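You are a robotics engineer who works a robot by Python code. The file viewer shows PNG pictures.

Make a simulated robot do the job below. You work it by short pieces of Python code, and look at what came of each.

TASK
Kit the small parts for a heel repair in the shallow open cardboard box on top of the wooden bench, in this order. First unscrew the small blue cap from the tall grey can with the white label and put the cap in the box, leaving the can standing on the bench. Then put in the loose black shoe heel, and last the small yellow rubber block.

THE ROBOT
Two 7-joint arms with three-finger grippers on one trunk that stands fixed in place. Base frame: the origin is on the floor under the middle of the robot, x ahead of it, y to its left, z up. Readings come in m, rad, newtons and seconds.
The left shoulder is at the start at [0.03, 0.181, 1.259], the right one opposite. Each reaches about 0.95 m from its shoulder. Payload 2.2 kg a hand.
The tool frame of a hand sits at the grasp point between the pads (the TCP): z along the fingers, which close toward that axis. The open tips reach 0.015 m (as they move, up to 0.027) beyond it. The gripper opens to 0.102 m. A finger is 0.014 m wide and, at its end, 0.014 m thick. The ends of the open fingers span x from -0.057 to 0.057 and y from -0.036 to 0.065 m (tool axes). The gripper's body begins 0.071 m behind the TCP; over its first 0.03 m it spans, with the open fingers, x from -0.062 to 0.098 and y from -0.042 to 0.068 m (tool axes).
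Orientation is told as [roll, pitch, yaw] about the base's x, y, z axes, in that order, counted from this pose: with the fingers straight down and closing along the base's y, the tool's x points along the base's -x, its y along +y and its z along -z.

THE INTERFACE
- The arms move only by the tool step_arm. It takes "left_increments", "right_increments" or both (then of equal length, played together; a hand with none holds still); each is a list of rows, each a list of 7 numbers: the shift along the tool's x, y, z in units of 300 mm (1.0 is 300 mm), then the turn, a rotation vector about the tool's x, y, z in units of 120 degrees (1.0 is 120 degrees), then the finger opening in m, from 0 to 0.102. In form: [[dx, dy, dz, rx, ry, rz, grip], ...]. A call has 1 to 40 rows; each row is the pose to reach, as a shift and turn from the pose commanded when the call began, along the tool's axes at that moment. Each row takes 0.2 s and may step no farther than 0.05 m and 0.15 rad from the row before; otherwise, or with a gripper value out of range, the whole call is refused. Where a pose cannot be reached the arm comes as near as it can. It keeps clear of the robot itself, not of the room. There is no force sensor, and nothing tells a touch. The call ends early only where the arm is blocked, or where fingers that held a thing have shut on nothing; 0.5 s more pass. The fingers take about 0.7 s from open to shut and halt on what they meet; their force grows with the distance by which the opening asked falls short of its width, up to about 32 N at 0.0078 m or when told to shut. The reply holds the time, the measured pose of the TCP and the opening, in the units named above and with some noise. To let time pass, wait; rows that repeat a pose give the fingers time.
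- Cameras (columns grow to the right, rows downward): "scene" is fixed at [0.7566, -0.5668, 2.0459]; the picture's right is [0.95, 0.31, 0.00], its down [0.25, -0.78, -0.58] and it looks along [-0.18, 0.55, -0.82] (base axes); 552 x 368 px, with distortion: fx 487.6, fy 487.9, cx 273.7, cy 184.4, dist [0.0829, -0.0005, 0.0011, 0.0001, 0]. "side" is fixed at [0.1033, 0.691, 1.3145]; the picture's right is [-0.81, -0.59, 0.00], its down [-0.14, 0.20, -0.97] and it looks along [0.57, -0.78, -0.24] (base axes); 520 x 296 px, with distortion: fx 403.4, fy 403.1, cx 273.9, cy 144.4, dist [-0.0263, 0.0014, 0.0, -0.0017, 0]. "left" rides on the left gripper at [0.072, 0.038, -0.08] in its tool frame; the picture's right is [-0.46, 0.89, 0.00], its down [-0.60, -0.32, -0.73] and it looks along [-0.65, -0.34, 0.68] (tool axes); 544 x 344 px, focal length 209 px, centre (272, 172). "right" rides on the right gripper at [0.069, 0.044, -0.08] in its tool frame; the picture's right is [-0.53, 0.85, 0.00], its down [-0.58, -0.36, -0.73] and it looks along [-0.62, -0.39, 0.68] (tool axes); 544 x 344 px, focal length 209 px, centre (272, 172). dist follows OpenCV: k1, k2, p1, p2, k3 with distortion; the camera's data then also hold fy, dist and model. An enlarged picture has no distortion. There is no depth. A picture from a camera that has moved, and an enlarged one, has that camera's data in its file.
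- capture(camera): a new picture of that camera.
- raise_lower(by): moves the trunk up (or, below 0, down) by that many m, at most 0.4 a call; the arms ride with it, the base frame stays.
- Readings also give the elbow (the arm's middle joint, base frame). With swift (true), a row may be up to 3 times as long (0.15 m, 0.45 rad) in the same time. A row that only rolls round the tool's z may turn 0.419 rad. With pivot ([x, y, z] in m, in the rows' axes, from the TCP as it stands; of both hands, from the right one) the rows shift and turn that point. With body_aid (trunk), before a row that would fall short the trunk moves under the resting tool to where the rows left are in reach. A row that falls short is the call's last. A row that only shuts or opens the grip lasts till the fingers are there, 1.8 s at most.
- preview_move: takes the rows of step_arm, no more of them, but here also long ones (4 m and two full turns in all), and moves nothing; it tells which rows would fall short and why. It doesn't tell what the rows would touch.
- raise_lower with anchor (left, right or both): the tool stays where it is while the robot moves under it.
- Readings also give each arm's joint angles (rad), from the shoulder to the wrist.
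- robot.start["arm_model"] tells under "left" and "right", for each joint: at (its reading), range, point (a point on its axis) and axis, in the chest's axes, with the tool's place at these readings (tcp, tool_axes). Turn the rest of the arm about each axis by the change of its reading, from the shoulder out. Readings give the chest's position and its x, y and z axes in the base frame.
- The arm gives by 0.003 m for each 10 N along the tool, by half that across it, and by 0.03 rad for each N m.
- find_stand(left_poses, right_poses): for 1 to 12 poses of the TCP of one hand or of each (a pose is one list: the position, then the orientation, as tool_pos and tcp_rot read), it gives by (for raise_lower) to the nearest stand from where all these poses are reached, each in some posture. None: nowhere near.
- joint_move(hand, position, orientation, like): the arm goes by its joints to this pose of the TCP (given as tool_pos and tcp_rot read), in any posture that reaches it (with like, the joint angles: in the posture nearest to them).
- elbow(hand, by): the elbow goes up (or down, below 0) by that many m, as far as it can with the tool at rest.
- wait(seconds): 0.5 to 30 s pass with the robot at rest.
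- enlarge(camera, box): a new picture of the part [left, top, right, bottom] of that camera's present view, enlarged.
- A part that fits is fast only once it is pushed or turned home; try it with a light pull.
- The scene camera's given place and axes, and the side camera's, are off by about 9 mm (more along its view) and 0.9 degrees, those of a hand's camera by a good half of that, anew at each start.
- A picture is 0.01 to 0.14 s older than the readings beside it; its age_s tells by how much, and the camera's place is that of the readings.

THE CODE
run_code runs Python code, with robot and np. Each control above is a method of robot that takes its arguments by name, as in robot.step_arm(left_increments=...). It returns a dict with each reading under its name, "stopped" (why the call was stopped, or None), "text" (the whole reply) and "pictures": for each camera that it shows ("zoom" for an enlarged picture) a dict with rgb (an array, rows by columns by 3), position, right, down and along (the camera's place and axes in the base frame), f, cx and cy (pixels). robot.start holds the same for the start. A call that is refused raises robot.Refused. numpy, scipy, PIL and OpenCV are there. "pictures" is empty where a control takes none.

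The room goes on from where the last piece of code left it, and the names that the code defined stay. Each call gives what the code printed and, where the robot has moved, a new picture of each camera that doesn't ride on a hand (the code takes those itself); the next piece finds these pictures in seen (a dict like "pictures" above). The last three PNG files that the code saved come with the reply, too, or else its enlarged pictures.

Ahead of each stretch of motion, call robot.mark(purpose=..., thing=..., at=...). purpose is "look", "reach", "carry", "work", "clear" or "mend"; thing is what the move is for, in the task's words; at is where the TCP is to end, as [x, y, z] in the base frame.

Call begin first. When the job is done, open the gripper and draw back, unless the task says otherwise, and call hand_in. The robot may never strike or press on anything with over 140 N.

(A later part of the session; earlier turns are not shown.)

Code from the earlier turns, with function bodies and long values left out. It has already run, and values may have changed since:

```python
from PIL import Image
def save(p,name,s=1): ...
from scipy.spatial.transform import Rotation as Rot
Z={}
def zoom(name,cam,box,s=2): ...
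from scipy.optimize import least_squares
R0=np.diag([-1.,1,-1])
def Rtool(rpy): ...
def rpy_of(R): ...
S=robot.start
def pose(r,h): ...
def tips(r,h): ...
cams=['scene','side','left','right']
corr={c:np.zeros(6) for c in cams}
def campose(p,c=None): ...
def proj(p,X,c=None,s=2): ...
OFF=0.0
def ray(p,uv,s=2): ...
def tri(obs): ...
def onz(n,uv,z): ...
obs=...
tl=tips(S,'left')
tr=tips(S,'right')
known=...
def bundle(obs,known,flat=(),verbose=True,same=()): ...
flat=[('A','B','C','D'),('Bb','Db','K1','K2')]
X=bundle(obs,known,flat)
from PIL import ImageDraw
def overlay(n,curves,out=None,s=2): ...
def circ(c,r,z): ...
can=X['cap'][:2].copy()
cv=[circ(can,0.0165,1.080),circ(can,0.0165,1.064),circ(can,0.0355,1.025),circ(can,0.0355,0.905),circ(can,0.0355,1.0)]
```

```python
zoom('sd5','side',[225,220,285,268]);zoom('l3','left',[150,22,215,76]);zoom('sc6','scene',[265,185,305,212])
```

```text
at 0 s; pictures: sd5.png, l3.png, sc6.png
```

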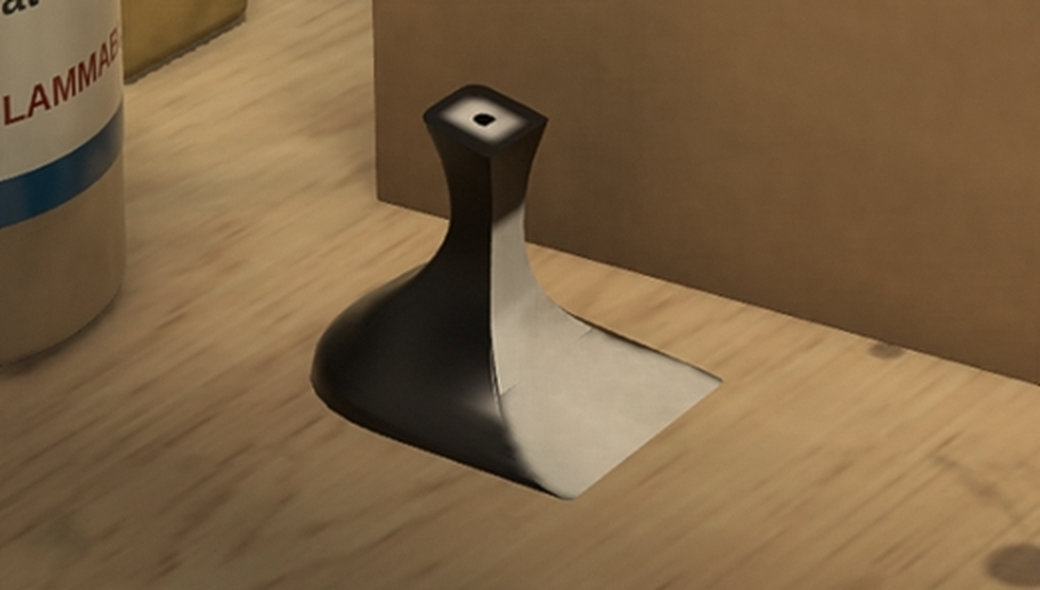

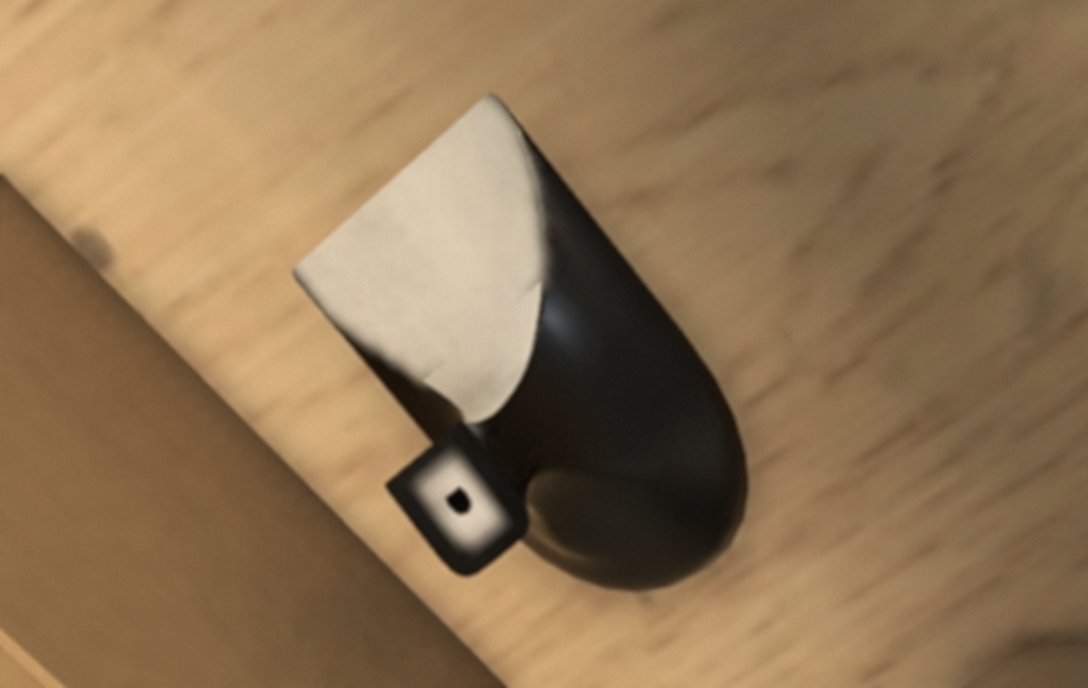

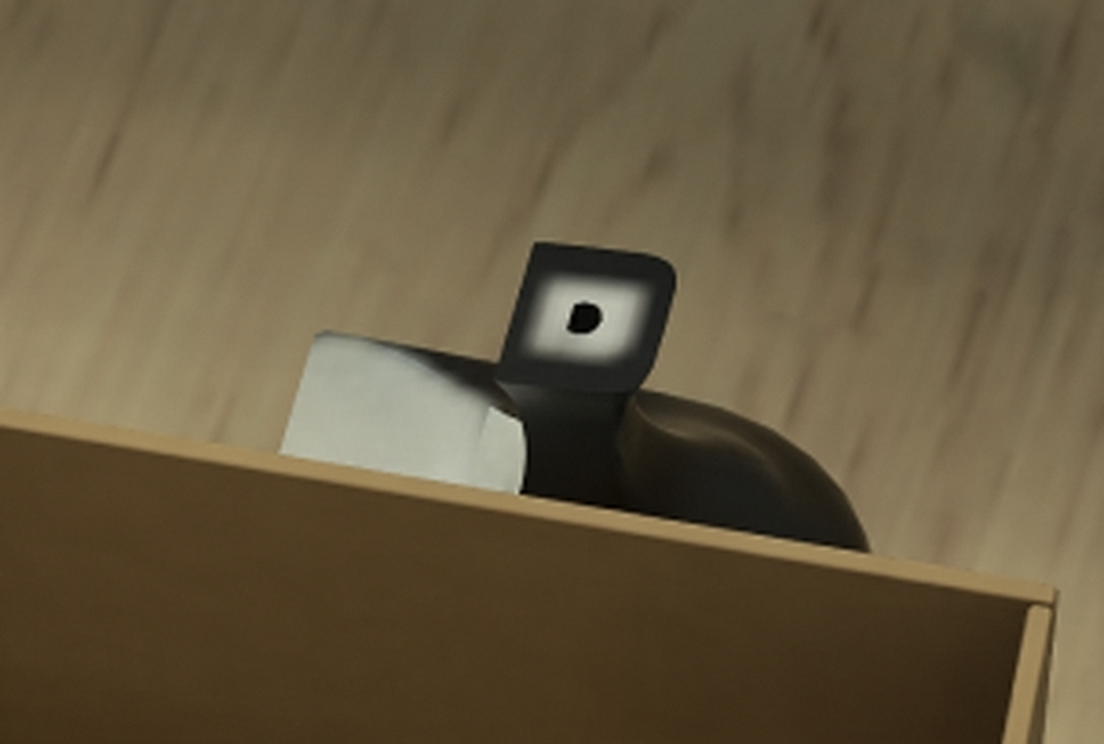

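```python
pr,Rr=pose(S,'right');pl,Rl=pose(S,'left')
def totool(Xw,h): p,R=pose(S,h);return (Xw-p)@R
# knuckle / pivot of left hand finger at -30deg, via intersection with its radial plane
def onplane(n,uv,p0,nrm):
    o,d=ray(Z[n],uv);return o+d*((p0-o)@nrm)/(d@nrm)
a=np.radians(-30);nr=Rr@np.array([-np.sin(a),np.cos(a),0])
for uv in [(643,382),(548,268),(663,382),(617,387),(610,522)]:
    q=totool(onplane('sd4',uv,pr,nr),'right');print(uv,np.hypot(*q[:2]).round(4),q[2].round(4))
for uv in [(786,257),(612,50),(766,500)]:
    q=totool(onplane('sd3',uv,pl,nr),'left');print(uv,np.hypot(*q[:2]).round(4),q[2].round(4))
print('cable box',totool(tri(dict(sd4=(314,137),sc3=(781,103))),'right'))
cv=[circ(pr,0.042,pr[2]+0.071),circ(pr,0.042,pr[2]+0.128),circ(pr,0.033,pr[2]+0.155),circ(pr,0.04,pr[2]+0.228)]
def boxcurves(c,Rb,h):
    out=[]
    for ax in range(3):
        for s1 in(-1,1):
            for s2 in(-1,1):
                v=np.zeros((2,3));v[:,ax]=[-1,1];v[:,(ax+1)%3]=s1;v[:,(ax+2)%3]=s2;out.append(c+(v*h)@Rb.T)
    return out
Rb=Rot.from_euler('z',150,degrees=True).as_matrix()
cv+=boxcurves(pr+Rr@(Rb@np.array([0.051,0,-0.096])),Rr@Rb,np.array([0.010,0.016,0.019]))
overlay('sd4',cv);overlay('sc3',cv)
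zoom('sc7','scene',[110,95,260,250])
blk=[onz('sc5',uv,0.92) for uv in [(388,226),(724,312),(668,545),(322,455)]]
print(np.round(blk,4)); print(onz('sc5',(655,606),0.9),onz('sc5',(314,517),0.9))
print(tri(dict(sc5=(668,545),r1=(343,610))),tri(dict(sc5=(724,312),r1=(486,545))),tri(dict(sc5=(388,226),r1=(480,408))))
```

```text
(643, 382) 0.0648 -0.0323
(548, 268) 0.0296 -0.0714
(663, 382) 0.0716 -0.0323
(617, 387) 0.056 -0.0306
(610, 522) 0.0568 0.0168
(786, 257) 0.0653 -0.0336
(612, 50) 0.0314 -0.074
(766, 500) 0.0581 0.0154
cable box [-0.04561293  0.02607093 -0.11590309]
[[0.6938 0.088  0.92  ]
 [0.7427 0.0889 0.92  ]
 [0.7436 0.0503 0.92  ]
 [0.694  0.0493 0.92  ]]
[0.74386074 0.05124102 0.9       ] [0.69435338 0.05023231 0.9       ]
[0.743513   0.05057314 0.91899279] [0.74266549 0.08944635 0.91913077] [0.69379298 0.08793892 0.92006559]
at 0 s; pictures: sd4_o.png, sc3_o.png, sc7.png
```

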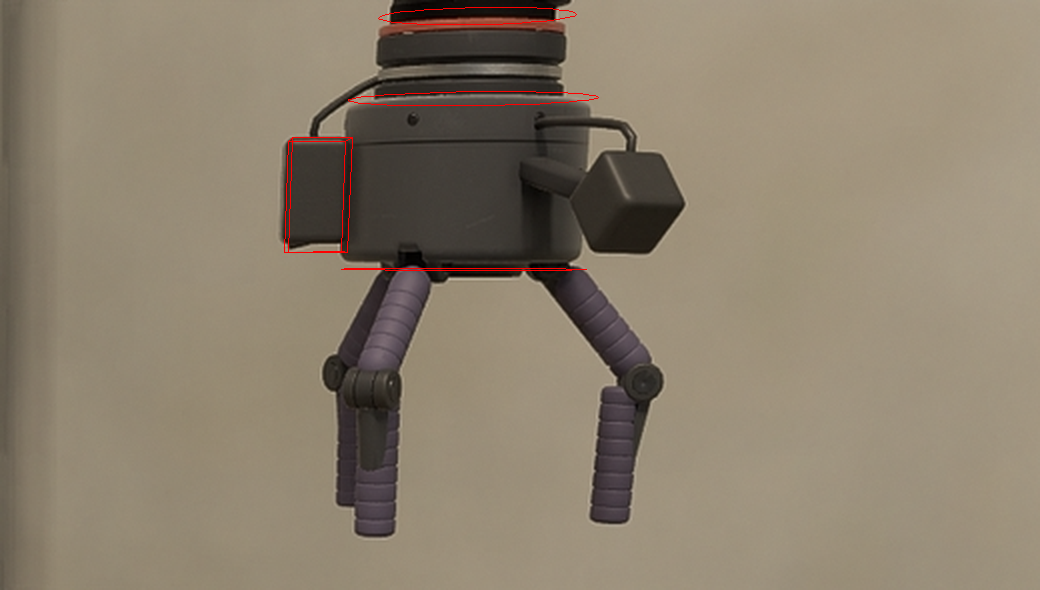

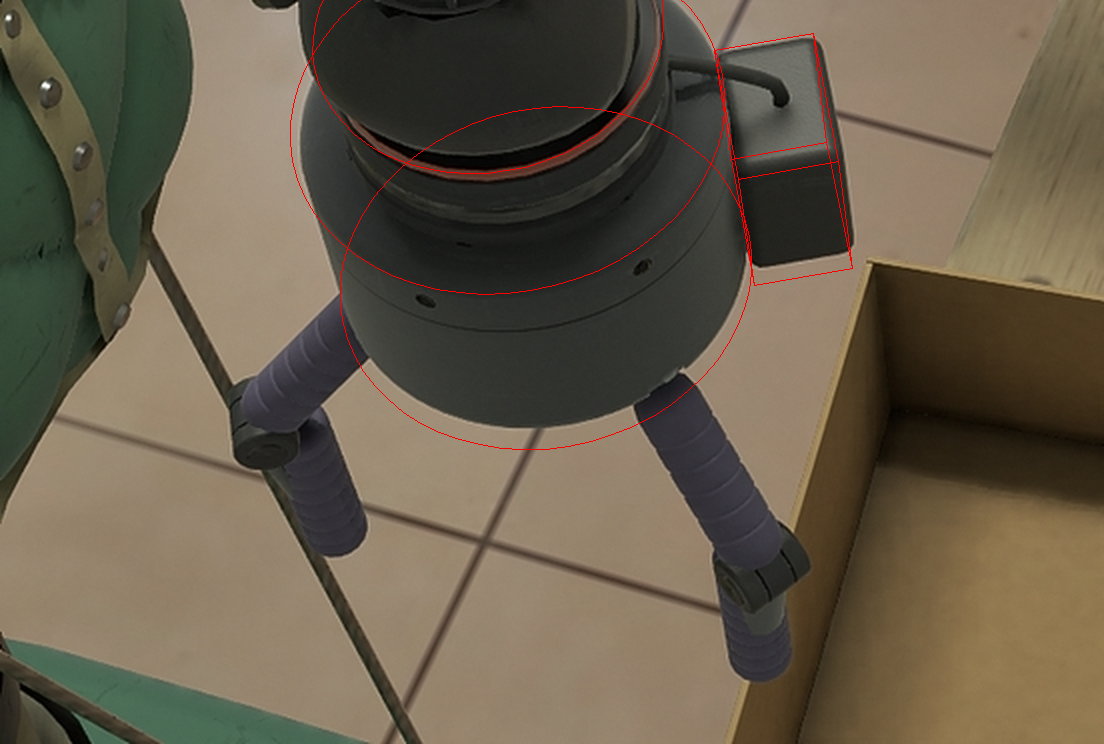

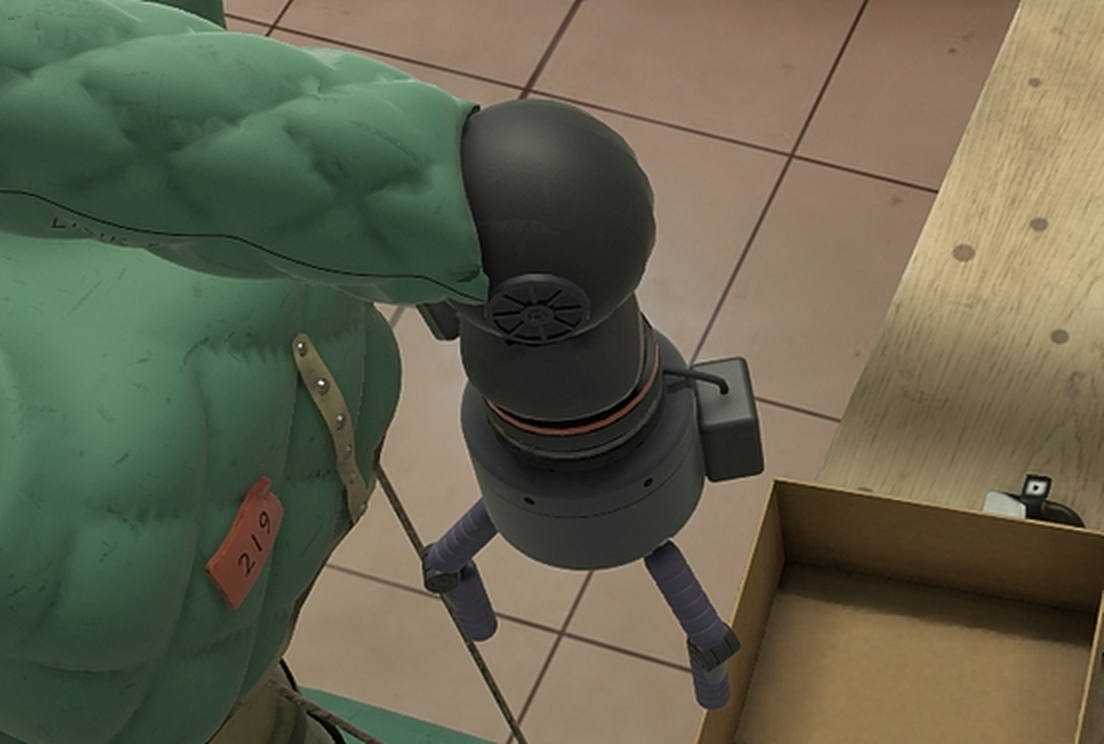

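```python
from scipy.spatial import cKDTree
def seg(a,b,r,n=8): return np.c_[np.linspace(a,b,n),np.full(n,r)]
def tipz(op):
    rk=op/2+0.015; return -0.076+np.sqrt(0.0555**2-(rk-0.030)**2)+0.0478
def gmodel(op,hand):
    parts={};r=op/2+0.007;rk=r+0.008;tz=tipz(op);kz=tz-0.0478
    for i,a in enumerate(np.radians([90,-30,210])):
        e=np.array([np.cos(a),np.sin(a),0]);t=np.array([-np.sin(a),np.cos(a),0]);z=np.array([0,0,1.])
        b=np.linspace(0,2*np.pi,12,endpoint=False)
        rim=np.c_[r*e+0.005*(np.outer(np.cos(b),e)+np.outer(np.sin(b),t))+z*(tz-0.002),np.full(12,0.002)]
        parts['f%d'%(i+1)]=np.r_[seg(r*e+z*(kz+0.005),r*e+z*(tz-0.007),0.007,14),rim]
        parts['k%d'%(i+1)]=np.r_[seg(rk*e+z*kz-t*0.004,rk*e+z*kz+t*0.004,0.008,3),seg(rk*e+z*kz,0.03*e-z*0.076,0.008,10)]
    b=np.linspace(0,2*np.pi,40,endpoint=False)
    ring=lambda R,z,rr:np.c_[(R-rr)*np.cos(b),(R-rr)*np.sin(b),np.full(40,z),np.full(40,rr)]
    parts['body']=np.concatenate([ring(0.042,z,0.003) for z in np.linspace(-0.076,-0.125,9)]+[ring(R,-0.074,0.003) for R in(0.01,0.02,0.03)]+[ring(0.036,z,0.003) for z in np.linspace(-0.13,-0.2,9)]+[[[0,0,-0.228,0.046]]])
    g=np.array([[i,j,k] for i in(-1,0,1) for j in(-1,-.5,0,.5,1) for k in(-1,-.5,0,.5,1)])
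    parts['sbox']=np.c_[(np.array([0.052,0,-0.097])+g*np.array([0.008,0.014,0.017]))@Rb.T,np.full(len(g),0.002)]
    c=np.array([0.072,0.038,-0.08]) if hand=='left' else np.array([0.069,0.044,-0.08])
    al=np.array([-0.65,-0.34,0.68]) if hand=='left' else np.array([-0.62,-0.39,0.68])
    parts['cam']=np.array([list(c-al*0.014)+[0.022]])
    return parts
def world(parts,p,R): return {k:np.c_[v[:,:3]@R.T+p,v[:,3]] for k,v in parts.items()}
def sd_box(P,c,yaw,h):
    q=np.abs((P-c)@Rot.from_euler('z',yaw).as_matrix())-h
    return np.linalg.norm(np.maximum(q,0),axis=1)+np.minimum(q.max(1),0)
prof=np.array([[0.036,0.9],[0.036,1.025],[0.0335,1.036],[0.0165,1.057],[0.0165,1.064],[0.017,1.08],[0,1.08]])
def sd_rev(P,c,prof):
    q=np.c_[np.linalg.norm(P[:,:2]-c,axis=1),P[:,2]];d=np.full(len(P),9.)
    for a,b in zip(prof[:-1],prof[1:]):
        t=np.clip((q-a)@(b-a)/((b-a)@(b-a)),0,1);d=np.minimum(d,np.linalg.norm(q-a-t[:,None]*(b-a),axis=1))
    ins=(q[:,1]<prof[-1,1])&(q[:,0]<np.interp(q[:,1],prof[:-1,1],prof[:-1,0]))
    return np.where(ins,-d,d)
def sd_walls(P):
    d=np.full(len(P),9.)
    for a,b in ['AB','BC','CD','DA']:
        v=X[b]-X[a];c=(X[a]+X[b])/2;c[2]=0.942
        d=np.minimum(d,sd_box(P,c,np.arctan2(v[1],v[0]),np.array([np.linalg.norm(v)/2,0.001,0.042])))
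    return d
ENV={'bench':lambda P:P[:,2]-0.9,'box':sd_walls,'can':lambda P:sd_rev(P,can,prof),
'block':lambda P:sd_box(P,np.array([0.7185,0.069,0.91]),0.02,np.array([.025,.0195,.01])),
'heel':lambda P:np.minimum(sd_box(P,np.array([0.572,0.13,0.908]),0.06,np.array([.033,.022,.009])),sd_box(P,np.array([0.571,0.13,0.93]),0.06,np.array([.008,.009,.018])))}
def clear(p,R,op,hand,env=None):
    W=world(gmodel(op,hand),p,R);out={}
    for e in env or ENV:
        ds={k:(ENV[e](v[:,:3])-v[:,3]).min() for k,v in W.items()};out[e]=ds
    return out
def brief(c): return {e:(min(d,key=d.get),round(float(min(d.values()))*1000,1)) for e,d in c.items()}
def handhand(p1,R1,o1,p2,R2,o2):
    A=np.concatenate(list(world(gmodel(o1,'left'),p1,R1).values()));B=np.concatenate(list(world(gmodel(o2,'right'),p2,R2).values()))
    return (np.linalg.norm(A[:,None,:3]-B[None,:,:3],axis=2)-A[:,None,3]-B[None,:,3]).min()
def holdpose(al,th,cz,d):
    al,th=np.radians([al,th]);u=np.array([np.cos(al),np.sin(al),0]);z=np.array([0,0,1.])
    zt=np.sin(th)*u-np.cos(th)*z;yt=-np.cos(th)*u-np.sin(th)*z;R=np.array([np.cross(yt,zt),yt,zt]).T
    r=0.043/np.cos(np.pi/6);op=2*(r-0.007)
    return np.r_[can,cz]+(d-tipz(op))*zt+0.5*r*yt,R,op
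Rz=lambda a:Rtool([0,0,np.radians(a)])
for al,th,cz,d in [(90,45,0.99,.014),(100,45,0.99,.014),(100,45,1.0,.014),(110,45,0.995,.014),(100,42,0.995,.014),(100,48,0.995,.01),(105,45,0.995,.012)]:
    p,R,op=holdpose(al,th,cz,d);c=clear(p,R,op,'right')
    print((al,th,cz,d),p.round(3),round(op,4),{k:round(float(v)*1000,1) for k,v in c['can'].items()})
    print('   open',brief(clear(p,R,0.102,'right')),'hh',[round(1000*min(handhand(np.r_[can,1.093],Rz(y),o,p,R,op) for y in range(0,360,15)),1) for o in(0.034,0.05)],'reach',np.linalg.norm(p-0.228*R[:,2]-[0.03,-0.181,1.259]).round(3))
```

```text
(90, 45, 0.99, 0.014) [0.671 0.141 0.977] 0.0853 {'f1': 2.6, 'k1': 38.2, 'f2': 0.0, 'k2': 7.4, 'f3': 0.0, 'k3': 7.4, 'body': 21.6, 'sbox': 58.5, 'cam': 85.0}
   open {'bench': ('f1', 21.6), 'box': ('sbox', 18.0), 'can': ('f2', 7.2), 'block': ('f1', 22.4), 'heel': ('f1', 58.5)} hh [np.float64(16.3), np.float64(10.2)] reach 0.672
(100, 45, 0.99, 0.014) [0.675 0.141 0.977] 0.0853 {'f1': 2.6, 'k1': 38.2, 'f2': 0.0, 'k2': 7.4, 'f3': 0.0, 'k3': 7.4, 'body': 21.6, 'sbox': 58.5, 'cam': 85.0}
   open {'bench': ('f1', 21.6), 'box': ('sbox', 20.7), 'can': ('f2', 7.2), 'block': ('f1', 16.0), 'heel': ('f3', 55.3)} hh [np.float64(16.5), np.float64(10.7)] reach 0.703
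(100, 45, 1.0, 0.014) [0.675 0.141 0.987] 0.0853 {'f1': 2.6, 'k1': 38.2, 'f2': 0.0, 'k2': 8.0, 'f3': 0.0, 'k3': 8.0, 'body': 27.6, 'sbox': 59.5, 'cam': 85.0}
   open {'bench': ('f1', 31.6), 'box': ('sbox', 29.7), 'can': ('f2', 7.2), 'block': ('f1', 22.6), 'heel': ('f3', 62.5)} hh [np.float64(14.2), np.float64(6.5)] reach 0.701
(110, 45, 0.995, 0.014) [0.678 0.142 0.982] 0.0853 {'f1': 2.6, 'k1': 38.2, 'f2': 0.0, 'k2': 7.4, 'f3': 0.0, 'k3': 7.4, 'body': 24.4, 'sbox': 58.8, 'cam': 85.0}
   open {'bench': ('f1', 26.6), 'box': ('sbox', 37.6), 'can': ('f3', 7.2), 'block': ('f1', 18.4), 'heel': ('f3', 57.6)} hh [np.float64(14.8), np.float64(7.8)] reach 0.733
(100, 42, 0.995, 0.014) [0.675 0.14  0.983] 0.0853 {'f1': 5.6, 'k1': 39.9, 'f2': 0.0, 'k2': 6.9, 'f3': 0.0, 'k3': 6.9, 'body': 23.8, 'sbox': 57.7, 'cam': 84.2}
   open {'bench': ('f1', 29.7), 'box': ('sbox', 30.3), 'can': ('f2', 7.2), 'block': ('f1', 19.4), 'heel': ('f3', 58.6)} hh [np.float64(10.8), np.float64(3.5)] reach 0.701
(100, 48, 0.995, 0.01) [0.675 0.139 0.983] 0.0853 {'f1': 2.5, 'k1': 39.3, 'f2': 0.0, 'k2': 9.2, 'f3': 0.0, 'k3': 9.2, 'body': 29.1, 'sbox': 62.9, 'cam': 88.0}
   open {'bench': ('f1', 26.3), 'box': ('sbox', 22.6), 'can': ('f3', 7.2), 'block': ('f1', 19.1), 'heel': ('f3', 60.5)} hh [np.float64(21.0), np.float64(13.7)] reach 0.702
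(105, 45, 0.995, 0.012) [0.677 0.14  0.983] 0.0853 {'f1': 4.1, 'k1': 39.6, 'f2': 0.0, 'k2': 8.0, 'f3': 0.0, 'k3': 8.0, 'body': 26.4, 'sbox': 60.2, 'cam': 86.2}
   open {'bench': ('f1', 28.0), 'box': ('sbox', 31.8), 'can': ('f3', 7.2), 'block': ('f1', 18.1), 'heel': ('f3', 58.9)} hh [np.float64(15.6), np.float64(8.0)] reach 0.717
at 0 s; pictures: none, as the robot has not moved
```

```python
rs=[robot.capture(camera='side') for _ in range(8)]
print(rs[0].keys())
print(rs[0]['text'])
```

```text
dict_keys(['stopped', 'text', 'taken', 'pictures'])
taken
at 0 s; pictures: none, as the robot has not moved
```

```python
from scipy.interpolate import PchipInterpolator, CubicSpline
CMD={h:[np.array(S[h+'_tool_pos']),Rtool([0,0.001,0]),0.1] for h in('left','right')}
def torows(h,path):
    p0,Ra,_=CMD[h]
    return [list(map(float,np.r_[(p-p0)@Ra/0.3,Rot.from_matrix(Ra.T@R).as_rotvec()/np.radians(120),g])) for p,R,g in path]
def steps(h,path):
    P=[CMD[h]]+list(path)
    return max(np.linalg.norm(b[0]-a[0]) for a,b in zip(P,P[1:])),max(Rot.from_matrix(a[1].T@b[1]).magnitude() for a,b in zip(P,P[1:]))
def kw_of(left,right):
    kw={}
    if left is not None: kw['left_increments']=torows('left',left)
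    if right is not None: kw['right_increments']=torows('right',right)
    return kw
def preview(left=None,right=None):
    r=robot.preview_move(**kw_of(left,right));print(r['text']);return r
LAST=S
def go(left=None,right=None,**k):
    global LAST
    r=robot.step_arm(**kw_of(left,right),**k);LAST=r
    for h,pa in(('left',left),('right',right)):
        if pa is not None: CMD[h]=[np.array(pa[-1][0]),np.array(pa[-1][1]),pa[-1][2]]
    print(r['text']);print('stopped',r['stopped'])
    for h in CMD:
        p,R=pose(r,h);print(h,'err mm',((p-CMD[h][0])*1000).round(1),'rot',Rot.from_matrix(R@CMD[h][1].T).as_rotvec().round(3))
    return r
def ease(n,a=0.25):
    t=np.linspace(0,1,400);v=np.minimum(1,np.minimum(t,1-t)/a+0.05);s=np.cumsum(v);s=(s-s[0])/(s[-1]-s[0]);return np.interp(np.arange(1,n+1)/n,t,s)
def bez(pts,s):
    pts=np.array(pts,float)
    while len(pts)>1: pts=(1-s)*pts[:-1]+s*pts[1:]
    return pts[0]
AM=S['arm_model']
def fk(h,q,r=None):
    r=r or LAST;m=AM[h];T=np.eye(4);pts=[]
    for i in range(7):
        pts.append((T@np.r_[m['point'][i],1])[:3])
        Ri=Rot.from_rotvec(np.array(m['axis'][i])*(q[i]-m['at'][i])).as_matrix();Ti=np.eye(4);Ti[:3,:3]=Ri;Ti[:3,3]=m['point'][i]-Ri@m['point'][i];T=T@Ti
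    C=np.array(r['chest axes']).T;c=np.array(r['chest position'])
    return c+C@(T@np.r_[m['tcp'],1])[:3],C@T[:3,:3]@np.array(m['tool_axes']).T,np.array(pts)@C.T+c
def ik(h,p,R,q0):
    def f(q):
        a,b,_=fk(h,q);return np.r_[(a-p)*10,Rot.from_matrix(b@R.T).as_rotvec()*2,(q-q0)*0.02]
    return least_squares(f,q0).x
def track(h,path,q=None):
    q=np.array(LAST[h+'_joint angles']) if q is None else q;out=[]
    for p,R,g in path: q=ik(h,p,R,q);out.append(q)
    return np.array(out)
pH,RH,opH=holdpose(90,48,0.99,0.0125)
print(pH,rpy_of(RH),brief(clear(pH,RH,0.102,'right')),clear(pH,RH,opH,'right')['can'])
pPre=pH-0.07*RH[:,2]+np.array([0,-0.015,-0.0])
def rightpath(sign,n=30):
    out=[]
    for s in ease(n,0.15):
        R=Rot.from_euler('x',np.radians(48)*s).as_matrix()@Rz(sign*180*s)
        out.append((bez([CMD['right'][0],[0.6,-0.08,1.2],pPre-0.08*RH[:,2]+[0,0,0.02],pPre],s),R,0.102))
    return out
for sg in(1,-1):
    pa=rightpath(sg);print(sg,steps('right',pa),np.abs(pa[-1][1]-RH).max());print(track('right',pa+[(pH,RH,.1)])[::5].round(2));preview(right=pa+[(pH,RH,.1)])
```

```text
[0.67084981 0.14015382 0.97651612] [-0.83775804  0.          3.14159265] {'bench': ('f1', 19.6), 'box': ('sbox', 13.6), 'can': ('f2', 7.2), 'block': ('f1', 22.2), 'heel': ('f1', 58.2)} {'f1': np.float64(0.0006869592065483158), 'k1': np.float64(0.03742169009607814), 'f2': np.float64(3.799809347379557e-10), 'k2': np.float64(0.008423170637055277), 'f3': np.float64(3.799809347379557e-10), 'k3': np.float64(0.008423170637055277), 'body': np.float64(0.024475227339300392), 'sbox': np.float64(0.06105196303049912), 'cam': np.float64(0.08641879179198314)}
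1 (np.float64(0.01650896885193659), 0.1253438509061412) 1.1102230246251565e-16
[[-0.23  0.29  0.04  1.84 -0.38  1.08  0.41]
 [-0.19  0.45  0.03  1.69 -0.25  1.04 -0.16]
 [-0.16  0.64  0.02  1.51 -0.07  0.99 -0.89]
 [-0.14  0.81  0.02  1.36  0.13  0.94 -1.63]
 [-0.11  0.98  0.03  1.22  0.33  0.91 -2.4 ]
 [-0.09  1.12  0.07  1.1   0.55  0.9  -3.17]
 [-0.15  1.33  0.08  0.93  0.67  0.85 -3.45]]
right hand would fall short: row 27, 28, 29, 30, 31 (row 27: joint 4, 7 at its end (1 is at the shoulder); short by 0.008 m and 0.087 rad; another posture of the arm reaches the last pose; with body_aid the robot looks for a place from which the rows are in reach)
-1 (np.float64(0.01650896885193659), 0.1253438509061412) 1.6343711267918046e-16
[[-0.23  0.29  0.04  1.84 -0.38  1.08  0.45]
 [-0.19  0.44  0.04  1.68 -0.25  1.04  0.81]
 [-0.16  0.63  0.04  1.5  -0.07  0.99  1.29]
 [-0.13  0.81  0.04  1.35  0.13  0.94  1.76]
 [-0.11  0.98  0.03  1.22  0.33  0.91  2.21]
 [-0.09  1.13  0.03  1.12  0.55  0.9   2.64]
 [-0.15  1.35  0.03  0.96  0.67  0.84  2.83]]
every row is in reach
at 0 s; pictures: scene, side
```

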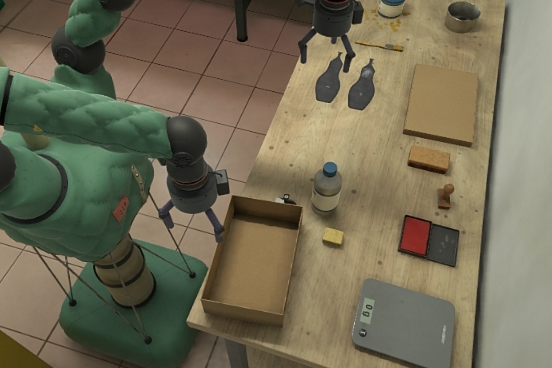

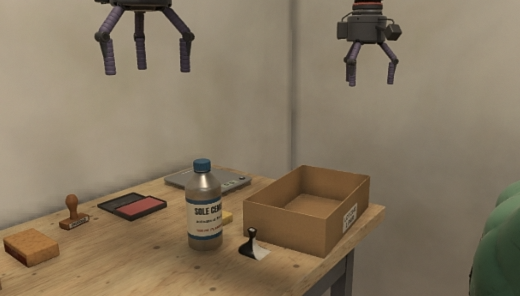

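```python
pH,RH,opH=holdpose(90,48,0.993,0.0125)
pPre=pH-0.055*RH[:,2]+np.array([0,-0.010,0])
N=28
paR=rightpath(-1,N)
Y0=-168
paL=[(bez([CMD['left'][0],[0.65,0.21,1.27],np.r_[can,1.23],np.r_[can,1.155]],s),Rz(Y0*s),0.1+(0.05-0.1)*s) for s in ease(N,0.15)]
print(steps('left',paL),steps('right',paR))
fin=[(pPre+(pH-pPre)*s,RH,0.102) for s in np.linspace(0,1,6)]
for i in list(range(14,N,3))+[N-1]: print(i,brief(clear(*paR[i],'right')),round(handhand(*paL[i],*paR[i]),3))
for f in fin: print(brief(clear(*f,'right')))
ext=[(np.r_[can,1.093],Rz(y),0.05) for y in np.linspace(Y0,160,9)]
print(track('left',paL+ext)[N-1:].round(2))
r=preview(left=paL+ext,right=paR+[(pH,RH,0.08)]*9)
r=preview(left=paL+ext[:1],right=paR+[(pH,RH,0.08)])
```

```text
(np.float64(0.013646565904725454), 0.12111652435212635) (np.float64(0.018005620260042383), 0.13429617627344276)
14 {'bench': ('f3', 194.3), 'box': ('f3', 120.3), 'can': ('f2', 132.4), 'block': ('f1', 203.5), 'heel': ('f2', 210.2)} 0.12
17 {'bench': ('f3', 167.7), 'box': ('f3', 91.8), 'can': ('f2', 80.7), 'block': ('f1', 157.5), 'heel': ('f3', 172.8)} 0.091
20 {'bench': ('f1', 123.6), 'box': ('f3', 68.0), 'can': ('f2', 46.4), 'block': ('f1', 109.4), 'heel': ('f3', 127.2)} 0.068
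23 {'bench': ('f1', 83.1), 'box': ('f1', 43.4), 'can': ('f2', 32.4), 'block': ('f1', 64.6), 'heel': ('f3', 95.5)} 0.064
26 {'bench': ('f1', 61.1), 'box': ('k1', 24.2), 'can': ('f2', 26.0), 'block': ('f1', 45.7), 'heel': ('f3', 86.2)} 0.071
27 {'bench': ('f1', 59.4), 'box': ('k1', 22.6), 'can': ('f2', 25.7), 'block': ('f1', 44.6), 'heel': ('f3', 85.8)} 0.071
{'bench': ('f1', 59.4), 'box': ('k1', 22.6), 'can': ('f2', 25.7), 'block': ('f1', 44.6), 'heel': ('f3', 85.8)}
{'bench': ('f1', 52.1), 'box': ('k1', 23.2), 'can': ('f3', 18.4), 'block': ('f1', 38.0), 'heel': ('f3', 79.1)}
{'bench': ('f1', 44.7), 'box': ('k1', 24.3), 'can': ('f3', 13.2), 'block': ('f1', 31.8), 'heel': ('f1', 72.7)}
{'bench': ('f1', 37.4), 'box': ('k1', 25.5), 'can': ('f2', 9.4), 'block': ('f1', 25.8), 'heel': ('f1', 66.1)}
{'bench': ('f1', 30.0), 'box': ('sbox', 23.8), 'can': ('f2', 7.4), 'block': ('f1', 23.0), 'heel': ('f1', 61.2)}
{'bench': ('f1', 22.6), 'box': ('sbox', 16.4), 'can': ('f2', 7.2), 'block': ('f1', 23.7), 'heel': ('f1', 58.7)}
[[-0.09  0.87  0.    1.1  -0.37  1.23 -2.7 ]
 [-0.06  0.91  0.05  1.13 -0.39  1.11 -2.68]
 [-0.06  0.91  0.07  1.11 -0.39  1.11 -1.97]
 [-0.06  0.9   0.08  1.1  -0.39  1.11 -1.26]
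 [-0.06  0.89  0.1   1.09 -0.39  1.11 -0.54]
 [-0.06  0.88  0.12  1.08 -0.39  1.11  0.17]
 [-0.06  0.87  0.14  1.06 -0.39  1.12  0.89]
 [-0.06  0.86  0.17  1.05 -0.39  1.12  1.6 ]
 [-0.06  0.85  0.19  1.03 -0.39  1.12  2.32]
 [-0.06  0.84  0.21  1.01 -0.39  1.13  3.03]]
every row is in reach
every row is in reach
at 0 s; pictures: scene, side
```

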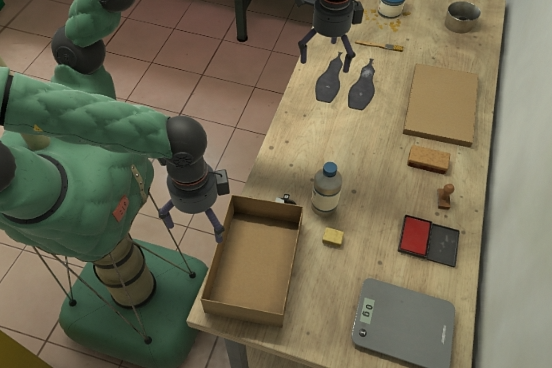

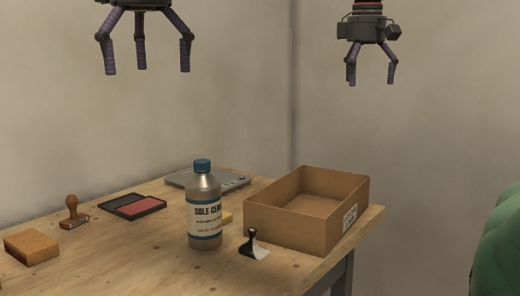

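```python
Y0=-176
paL=[(bez([CMD['left'][0],[0.65,0.21,1.27],np.r_[can,1.22],np.r_[can,1.14]],s),Rz(Y0*s),0.1+(0.05-0.1)*s) for s in ease(N,0.15)]
print(min(handhand(*a,*b) for a,b in zip(paL,paR)))
r=preview(left=paL,right=paR)
if 'every row' in r['text']:
    robot.mark(purpose='reach',thing='tall grey can and its small blue cap',at=[float(v) for v in pH])
    r=go(left=paL,right=paR)
    zoom('sd6','side',[150,105,270,255]);zoom('l4','left',[150,60,400,280]);zoom('r3','right',[100,0,450,300])
```

```text
0.05149640382275693
every row is in reach
t: 7.5
left_tool_pos: [0.6693, 0.1622, 1.1416]
left_tcp_rot: [-0.001, -0.002, -3.071]
left_opening: 0.0475
left_joint angles: [-0.093, 0.836, 0.054, 1.119, -0.379, 1.192, -2.827]
left_elbow: [0.3374, 0.2295, 1.4681]
right_tool_pos: [0.6689, 0.0894, 1.0174]
right_tcp_rot: [-0.837, 0.002, 3.144]
right_opening: 0.0995
right_joint angles: [-0.103, 1.159, 0.091, 1.087, 0.658, 0.864, 2.789]
right_elbow: [0.3901, -0.1786, 1.3625]
left joints allow a turn about the tool's z of: [0.175, -5.76]
right joints allow a turn about the tool's z of: [0.175, -5.76]
trunk travel left (down, up): [-0.343, 0.197]
chest position: [0.0056, 0.0009, 1.2562]
chest axes: [[1.0, 0.0, -0.0043], [0.0, 1.0, -0.0004], [0.0043, 0.0004, 1.0]]
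stopped None
left err mm [-1.5 -0.1  1.6] rot [0.001 0.002 0.001]
right err mm [-1.9  0.1  1.1] rot [-0.001 -0.002  0.002]
at 8 s; pictures: scene, side, sd6.png, l4.png, r3.png
```

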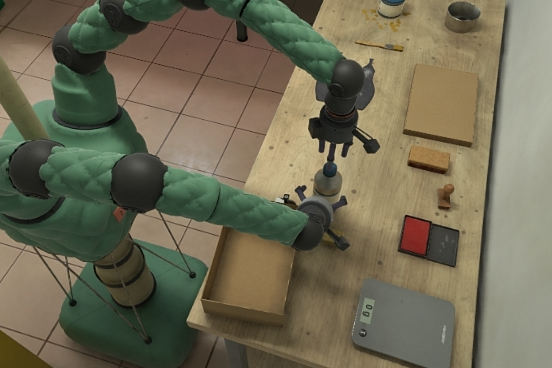

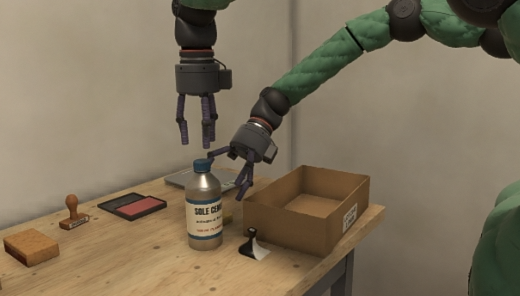

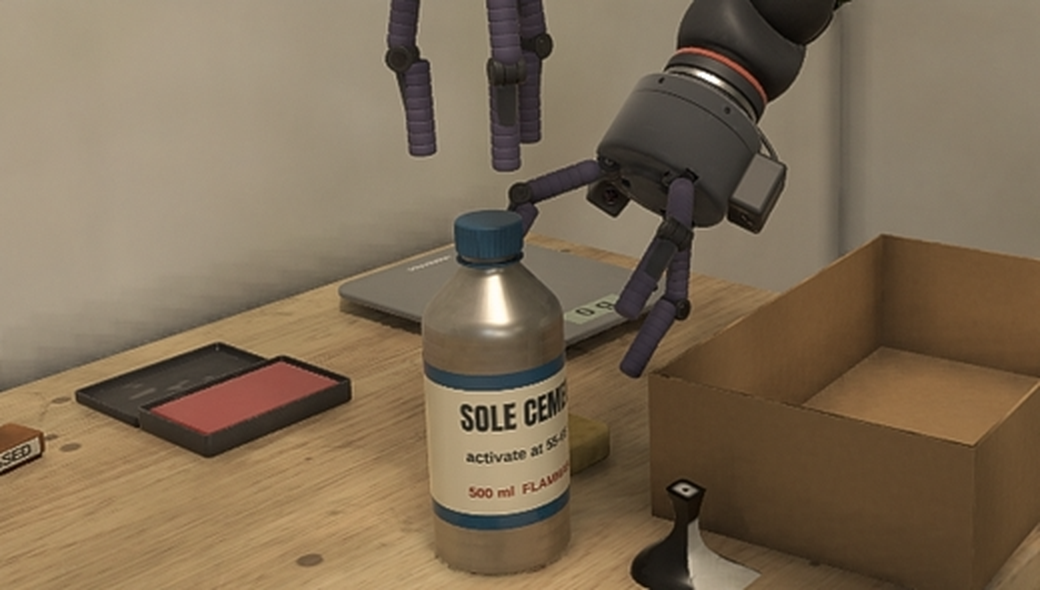

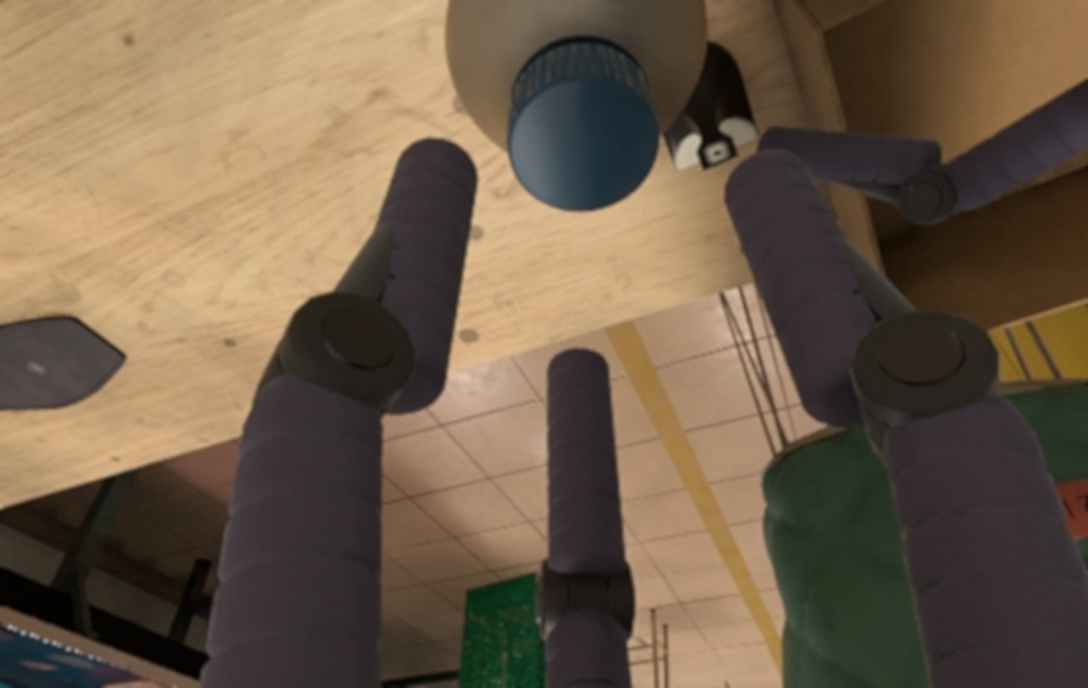

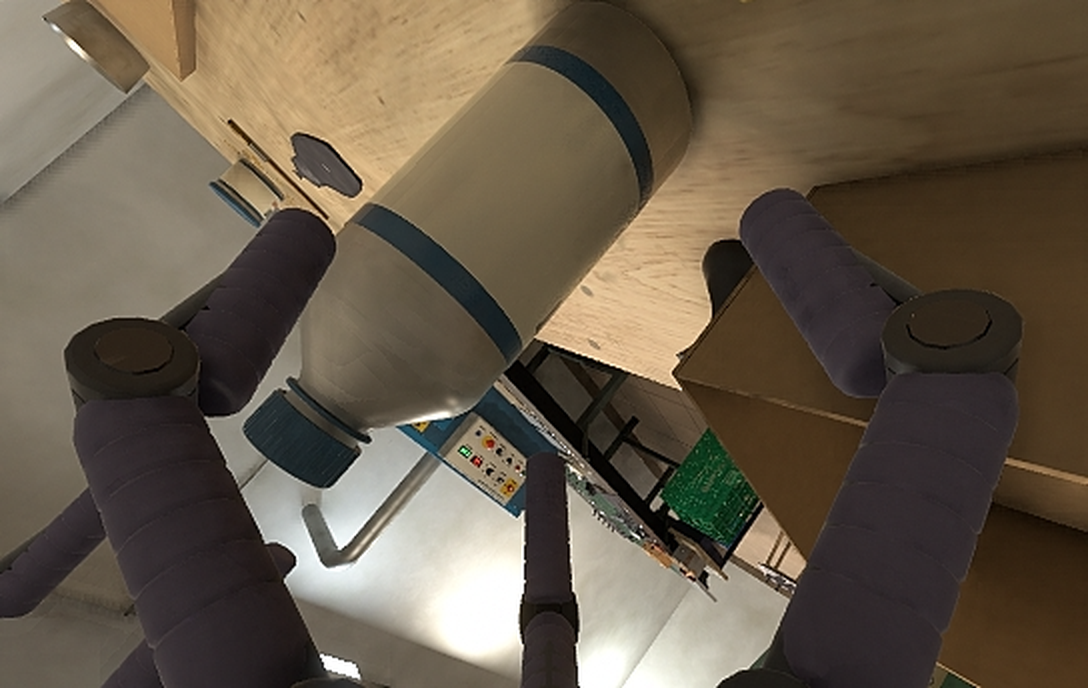

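```python
def tipcircles(r,h):
    p,R=pose(r,h);op=r[h+'_opening'];rr=op/2+0.007;out=[];b=np.linspace(0,2*np.pi,24)
    for a in np.radians([90,-30,210]):
        out.append(np.c_[rr*np.cos(a)+0.007*np.cos(b),rr*np.sin(a)+0.007*np.sin(b),np.full(24,tipz(op))]@R.T+p)
    return out
zoom('sd7','side',[170,120,260,205]);zoom('sc8','scene',[290,135,370,215])
cv=tipcircles(LAST,'left')+tipcircles(LAST,'right')+[circ(can,0.0165,1.080),circ(can,0.0165,1.064),circ(can,0.036,1.003)]
overlay('sd7',cv);overlay('sc8',cv);overlay('l4',cv);overlay('r3',cv)
Image.fromarray(np.vstack([np.array(Image.open('l4_o.png')),np.array(Image.open('r3_o.png'))])).save('m.png')
overlay('sd7',cv);overlay('sc8',cv)
```

```text
at 8 s; pictures: m.png, sd7_o.png, sc8_o.png
```

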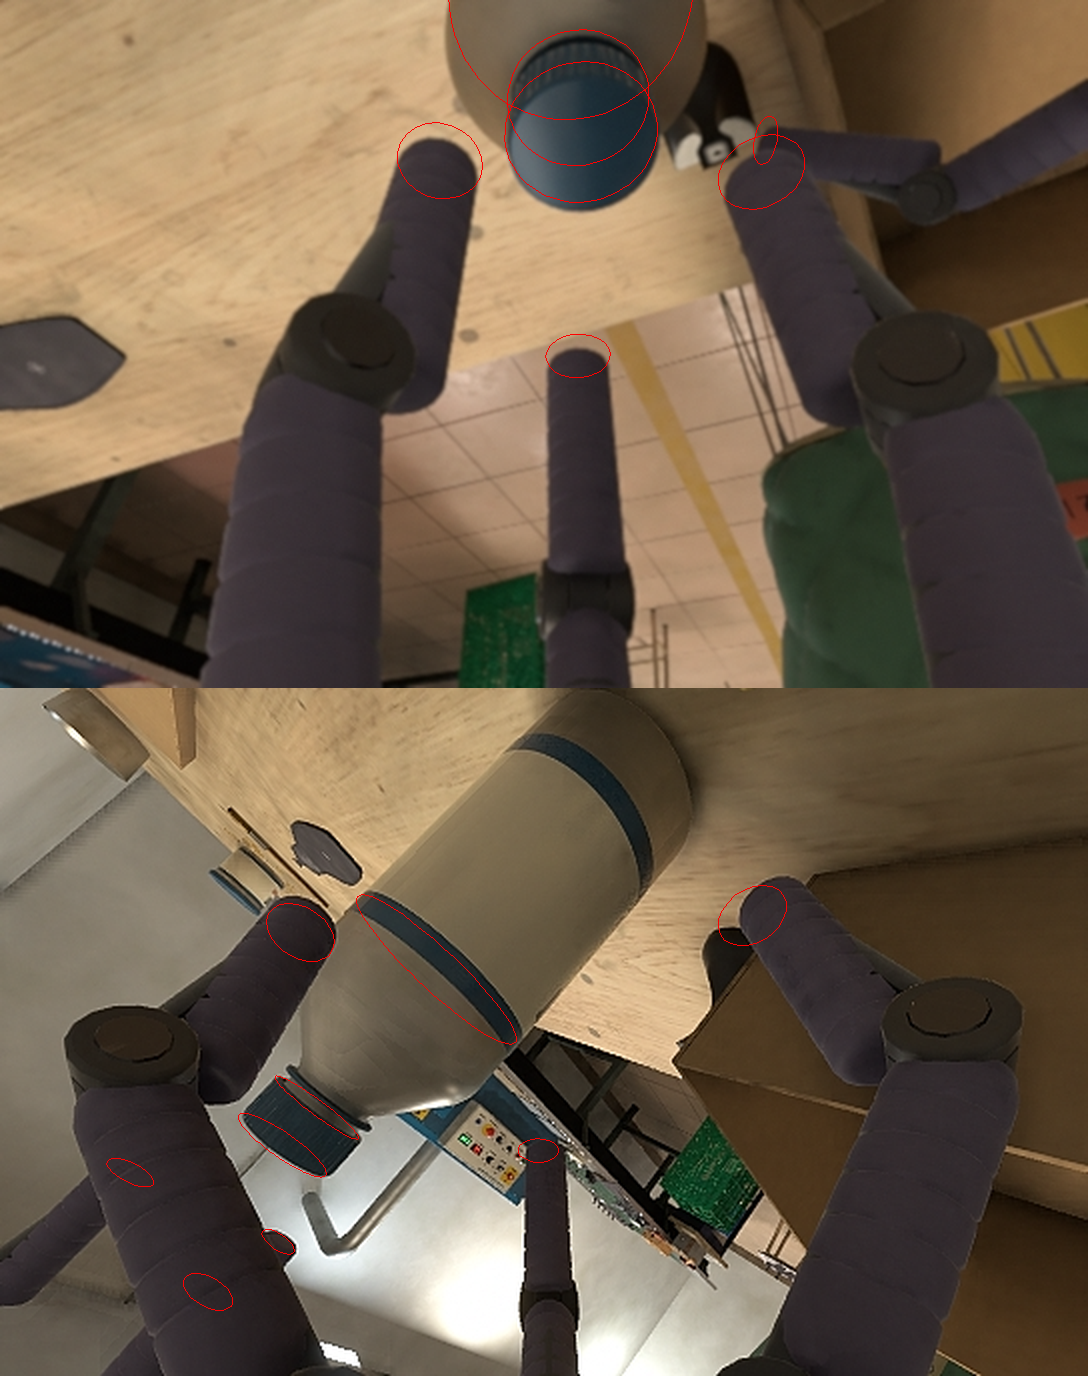

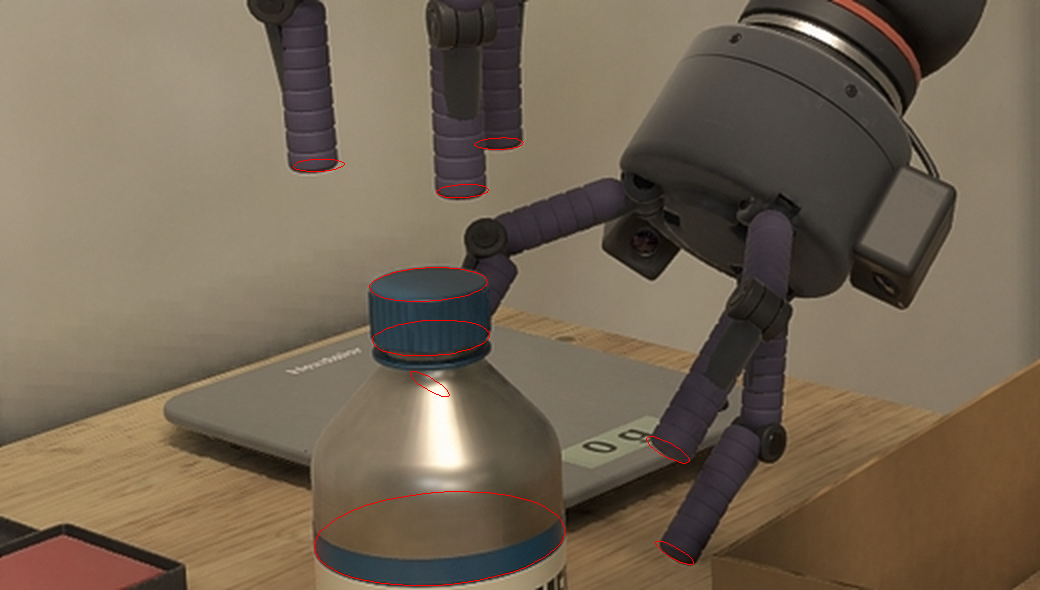

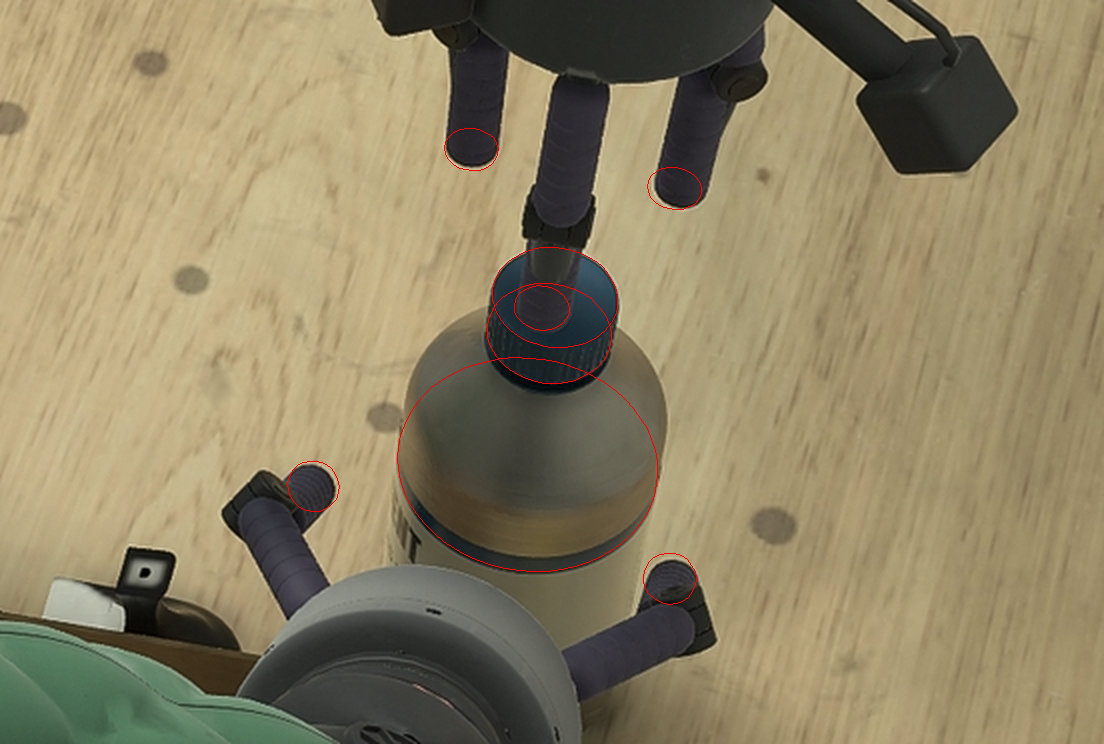

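```python
CMD['left'][0]=CMD['left'][0]+[-0.001,0,0.0015];CMD['right'][0]=CMD['right'][0]+[-0.0017,0,0.001]
def line(h,p,n,R=None,g=None,a=0.3):
    p0,Ra,g0=CMD[h];R=Ra if R is None else R;g=g0 if g is None else g
    rv=Rot.from_matrix(R@Ra.T).as_rotvec()
    return [(p0+(np.array(p)-p0)*s,Rot.from_rotvec(rv*s).as_matrix()@Ra,g) for s in ease(n,a)]
pCap=np.r_[can,1.0925]
paR=line('right',pH,7)+[(pH,RH,g) for g in(0.09,0.074)]
paL=line('left',pCap,7)+[(pCap,Rz(Y0),0.05)]*2
robot.mark(purpose='reach',thing='tall grey can and its small blue cap',at=[float(v) for v in pH])
r=go(left=paL,right=paR)
zoom('sd8','side',[160,135,270,255]);zoom('sc9','scene',[290,140,370,220])
cv=tipcircles(LAST,'left')+tipcircles(LAST,'right')+[circ(can,0.0165,1.080),circ(can,0.0165,1.064),circ(can,0.036,1.003),circ(can,0.0355,0.905)]
zoom('r4','right',[60,0,480,344])
overlay('r4',cv);overlay('sd8',cv);overlay('sc9',cv)
```

```text
t: 10.4
left_tool_pos: [0.6698, 0.1631, 1.0916]
left_tcp_rot: [-0.001, -0.002, -3.071]
left_opening: 0.0469
left_joint angles: [-0.065, 0.873, 0.093, 1.131, -0.394, 1.103, -2.817]
left_elbow: [0.3495, 0.2293, 1.4513]
right_tool_pos: [0.6712, 0.1384, 0.9792]
right_tcp_rot: [-0.835, -0.001, -3.144]
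right_opening: 0.0803
right_joint angles: [-0.155, 1.297, 0.082, 0.97, 0.672, 0.831, 2.822]
right_elbow: [0.3968, -0.1465, 1.3244]
left joints allow a turn about the tool's z of: [0.175, -5.76]
right joints allow a turn about the tool's z of: [0.175, -5.934]
trunk travel left (down, up): [-0.343, 0.197]
chest position: [0.0053, 0.0013, 1.2563]
chest axes: [[1.0, 0.0001, -0.0041], [-0.0001, 1.0, -0.0007], [0.0041, 0.0007, 1.0]]
stopped None
left err mm [-1.   0.8 -0.9] rot [0.001 0.002 0.001]
right err mm [ 0.4 -1.8 -0.3] rot [-0.003  0.001 -0.002]
at 10 s; pictures: scene, side, r4_o.png, sd8_o.png, sc9_o.png
```

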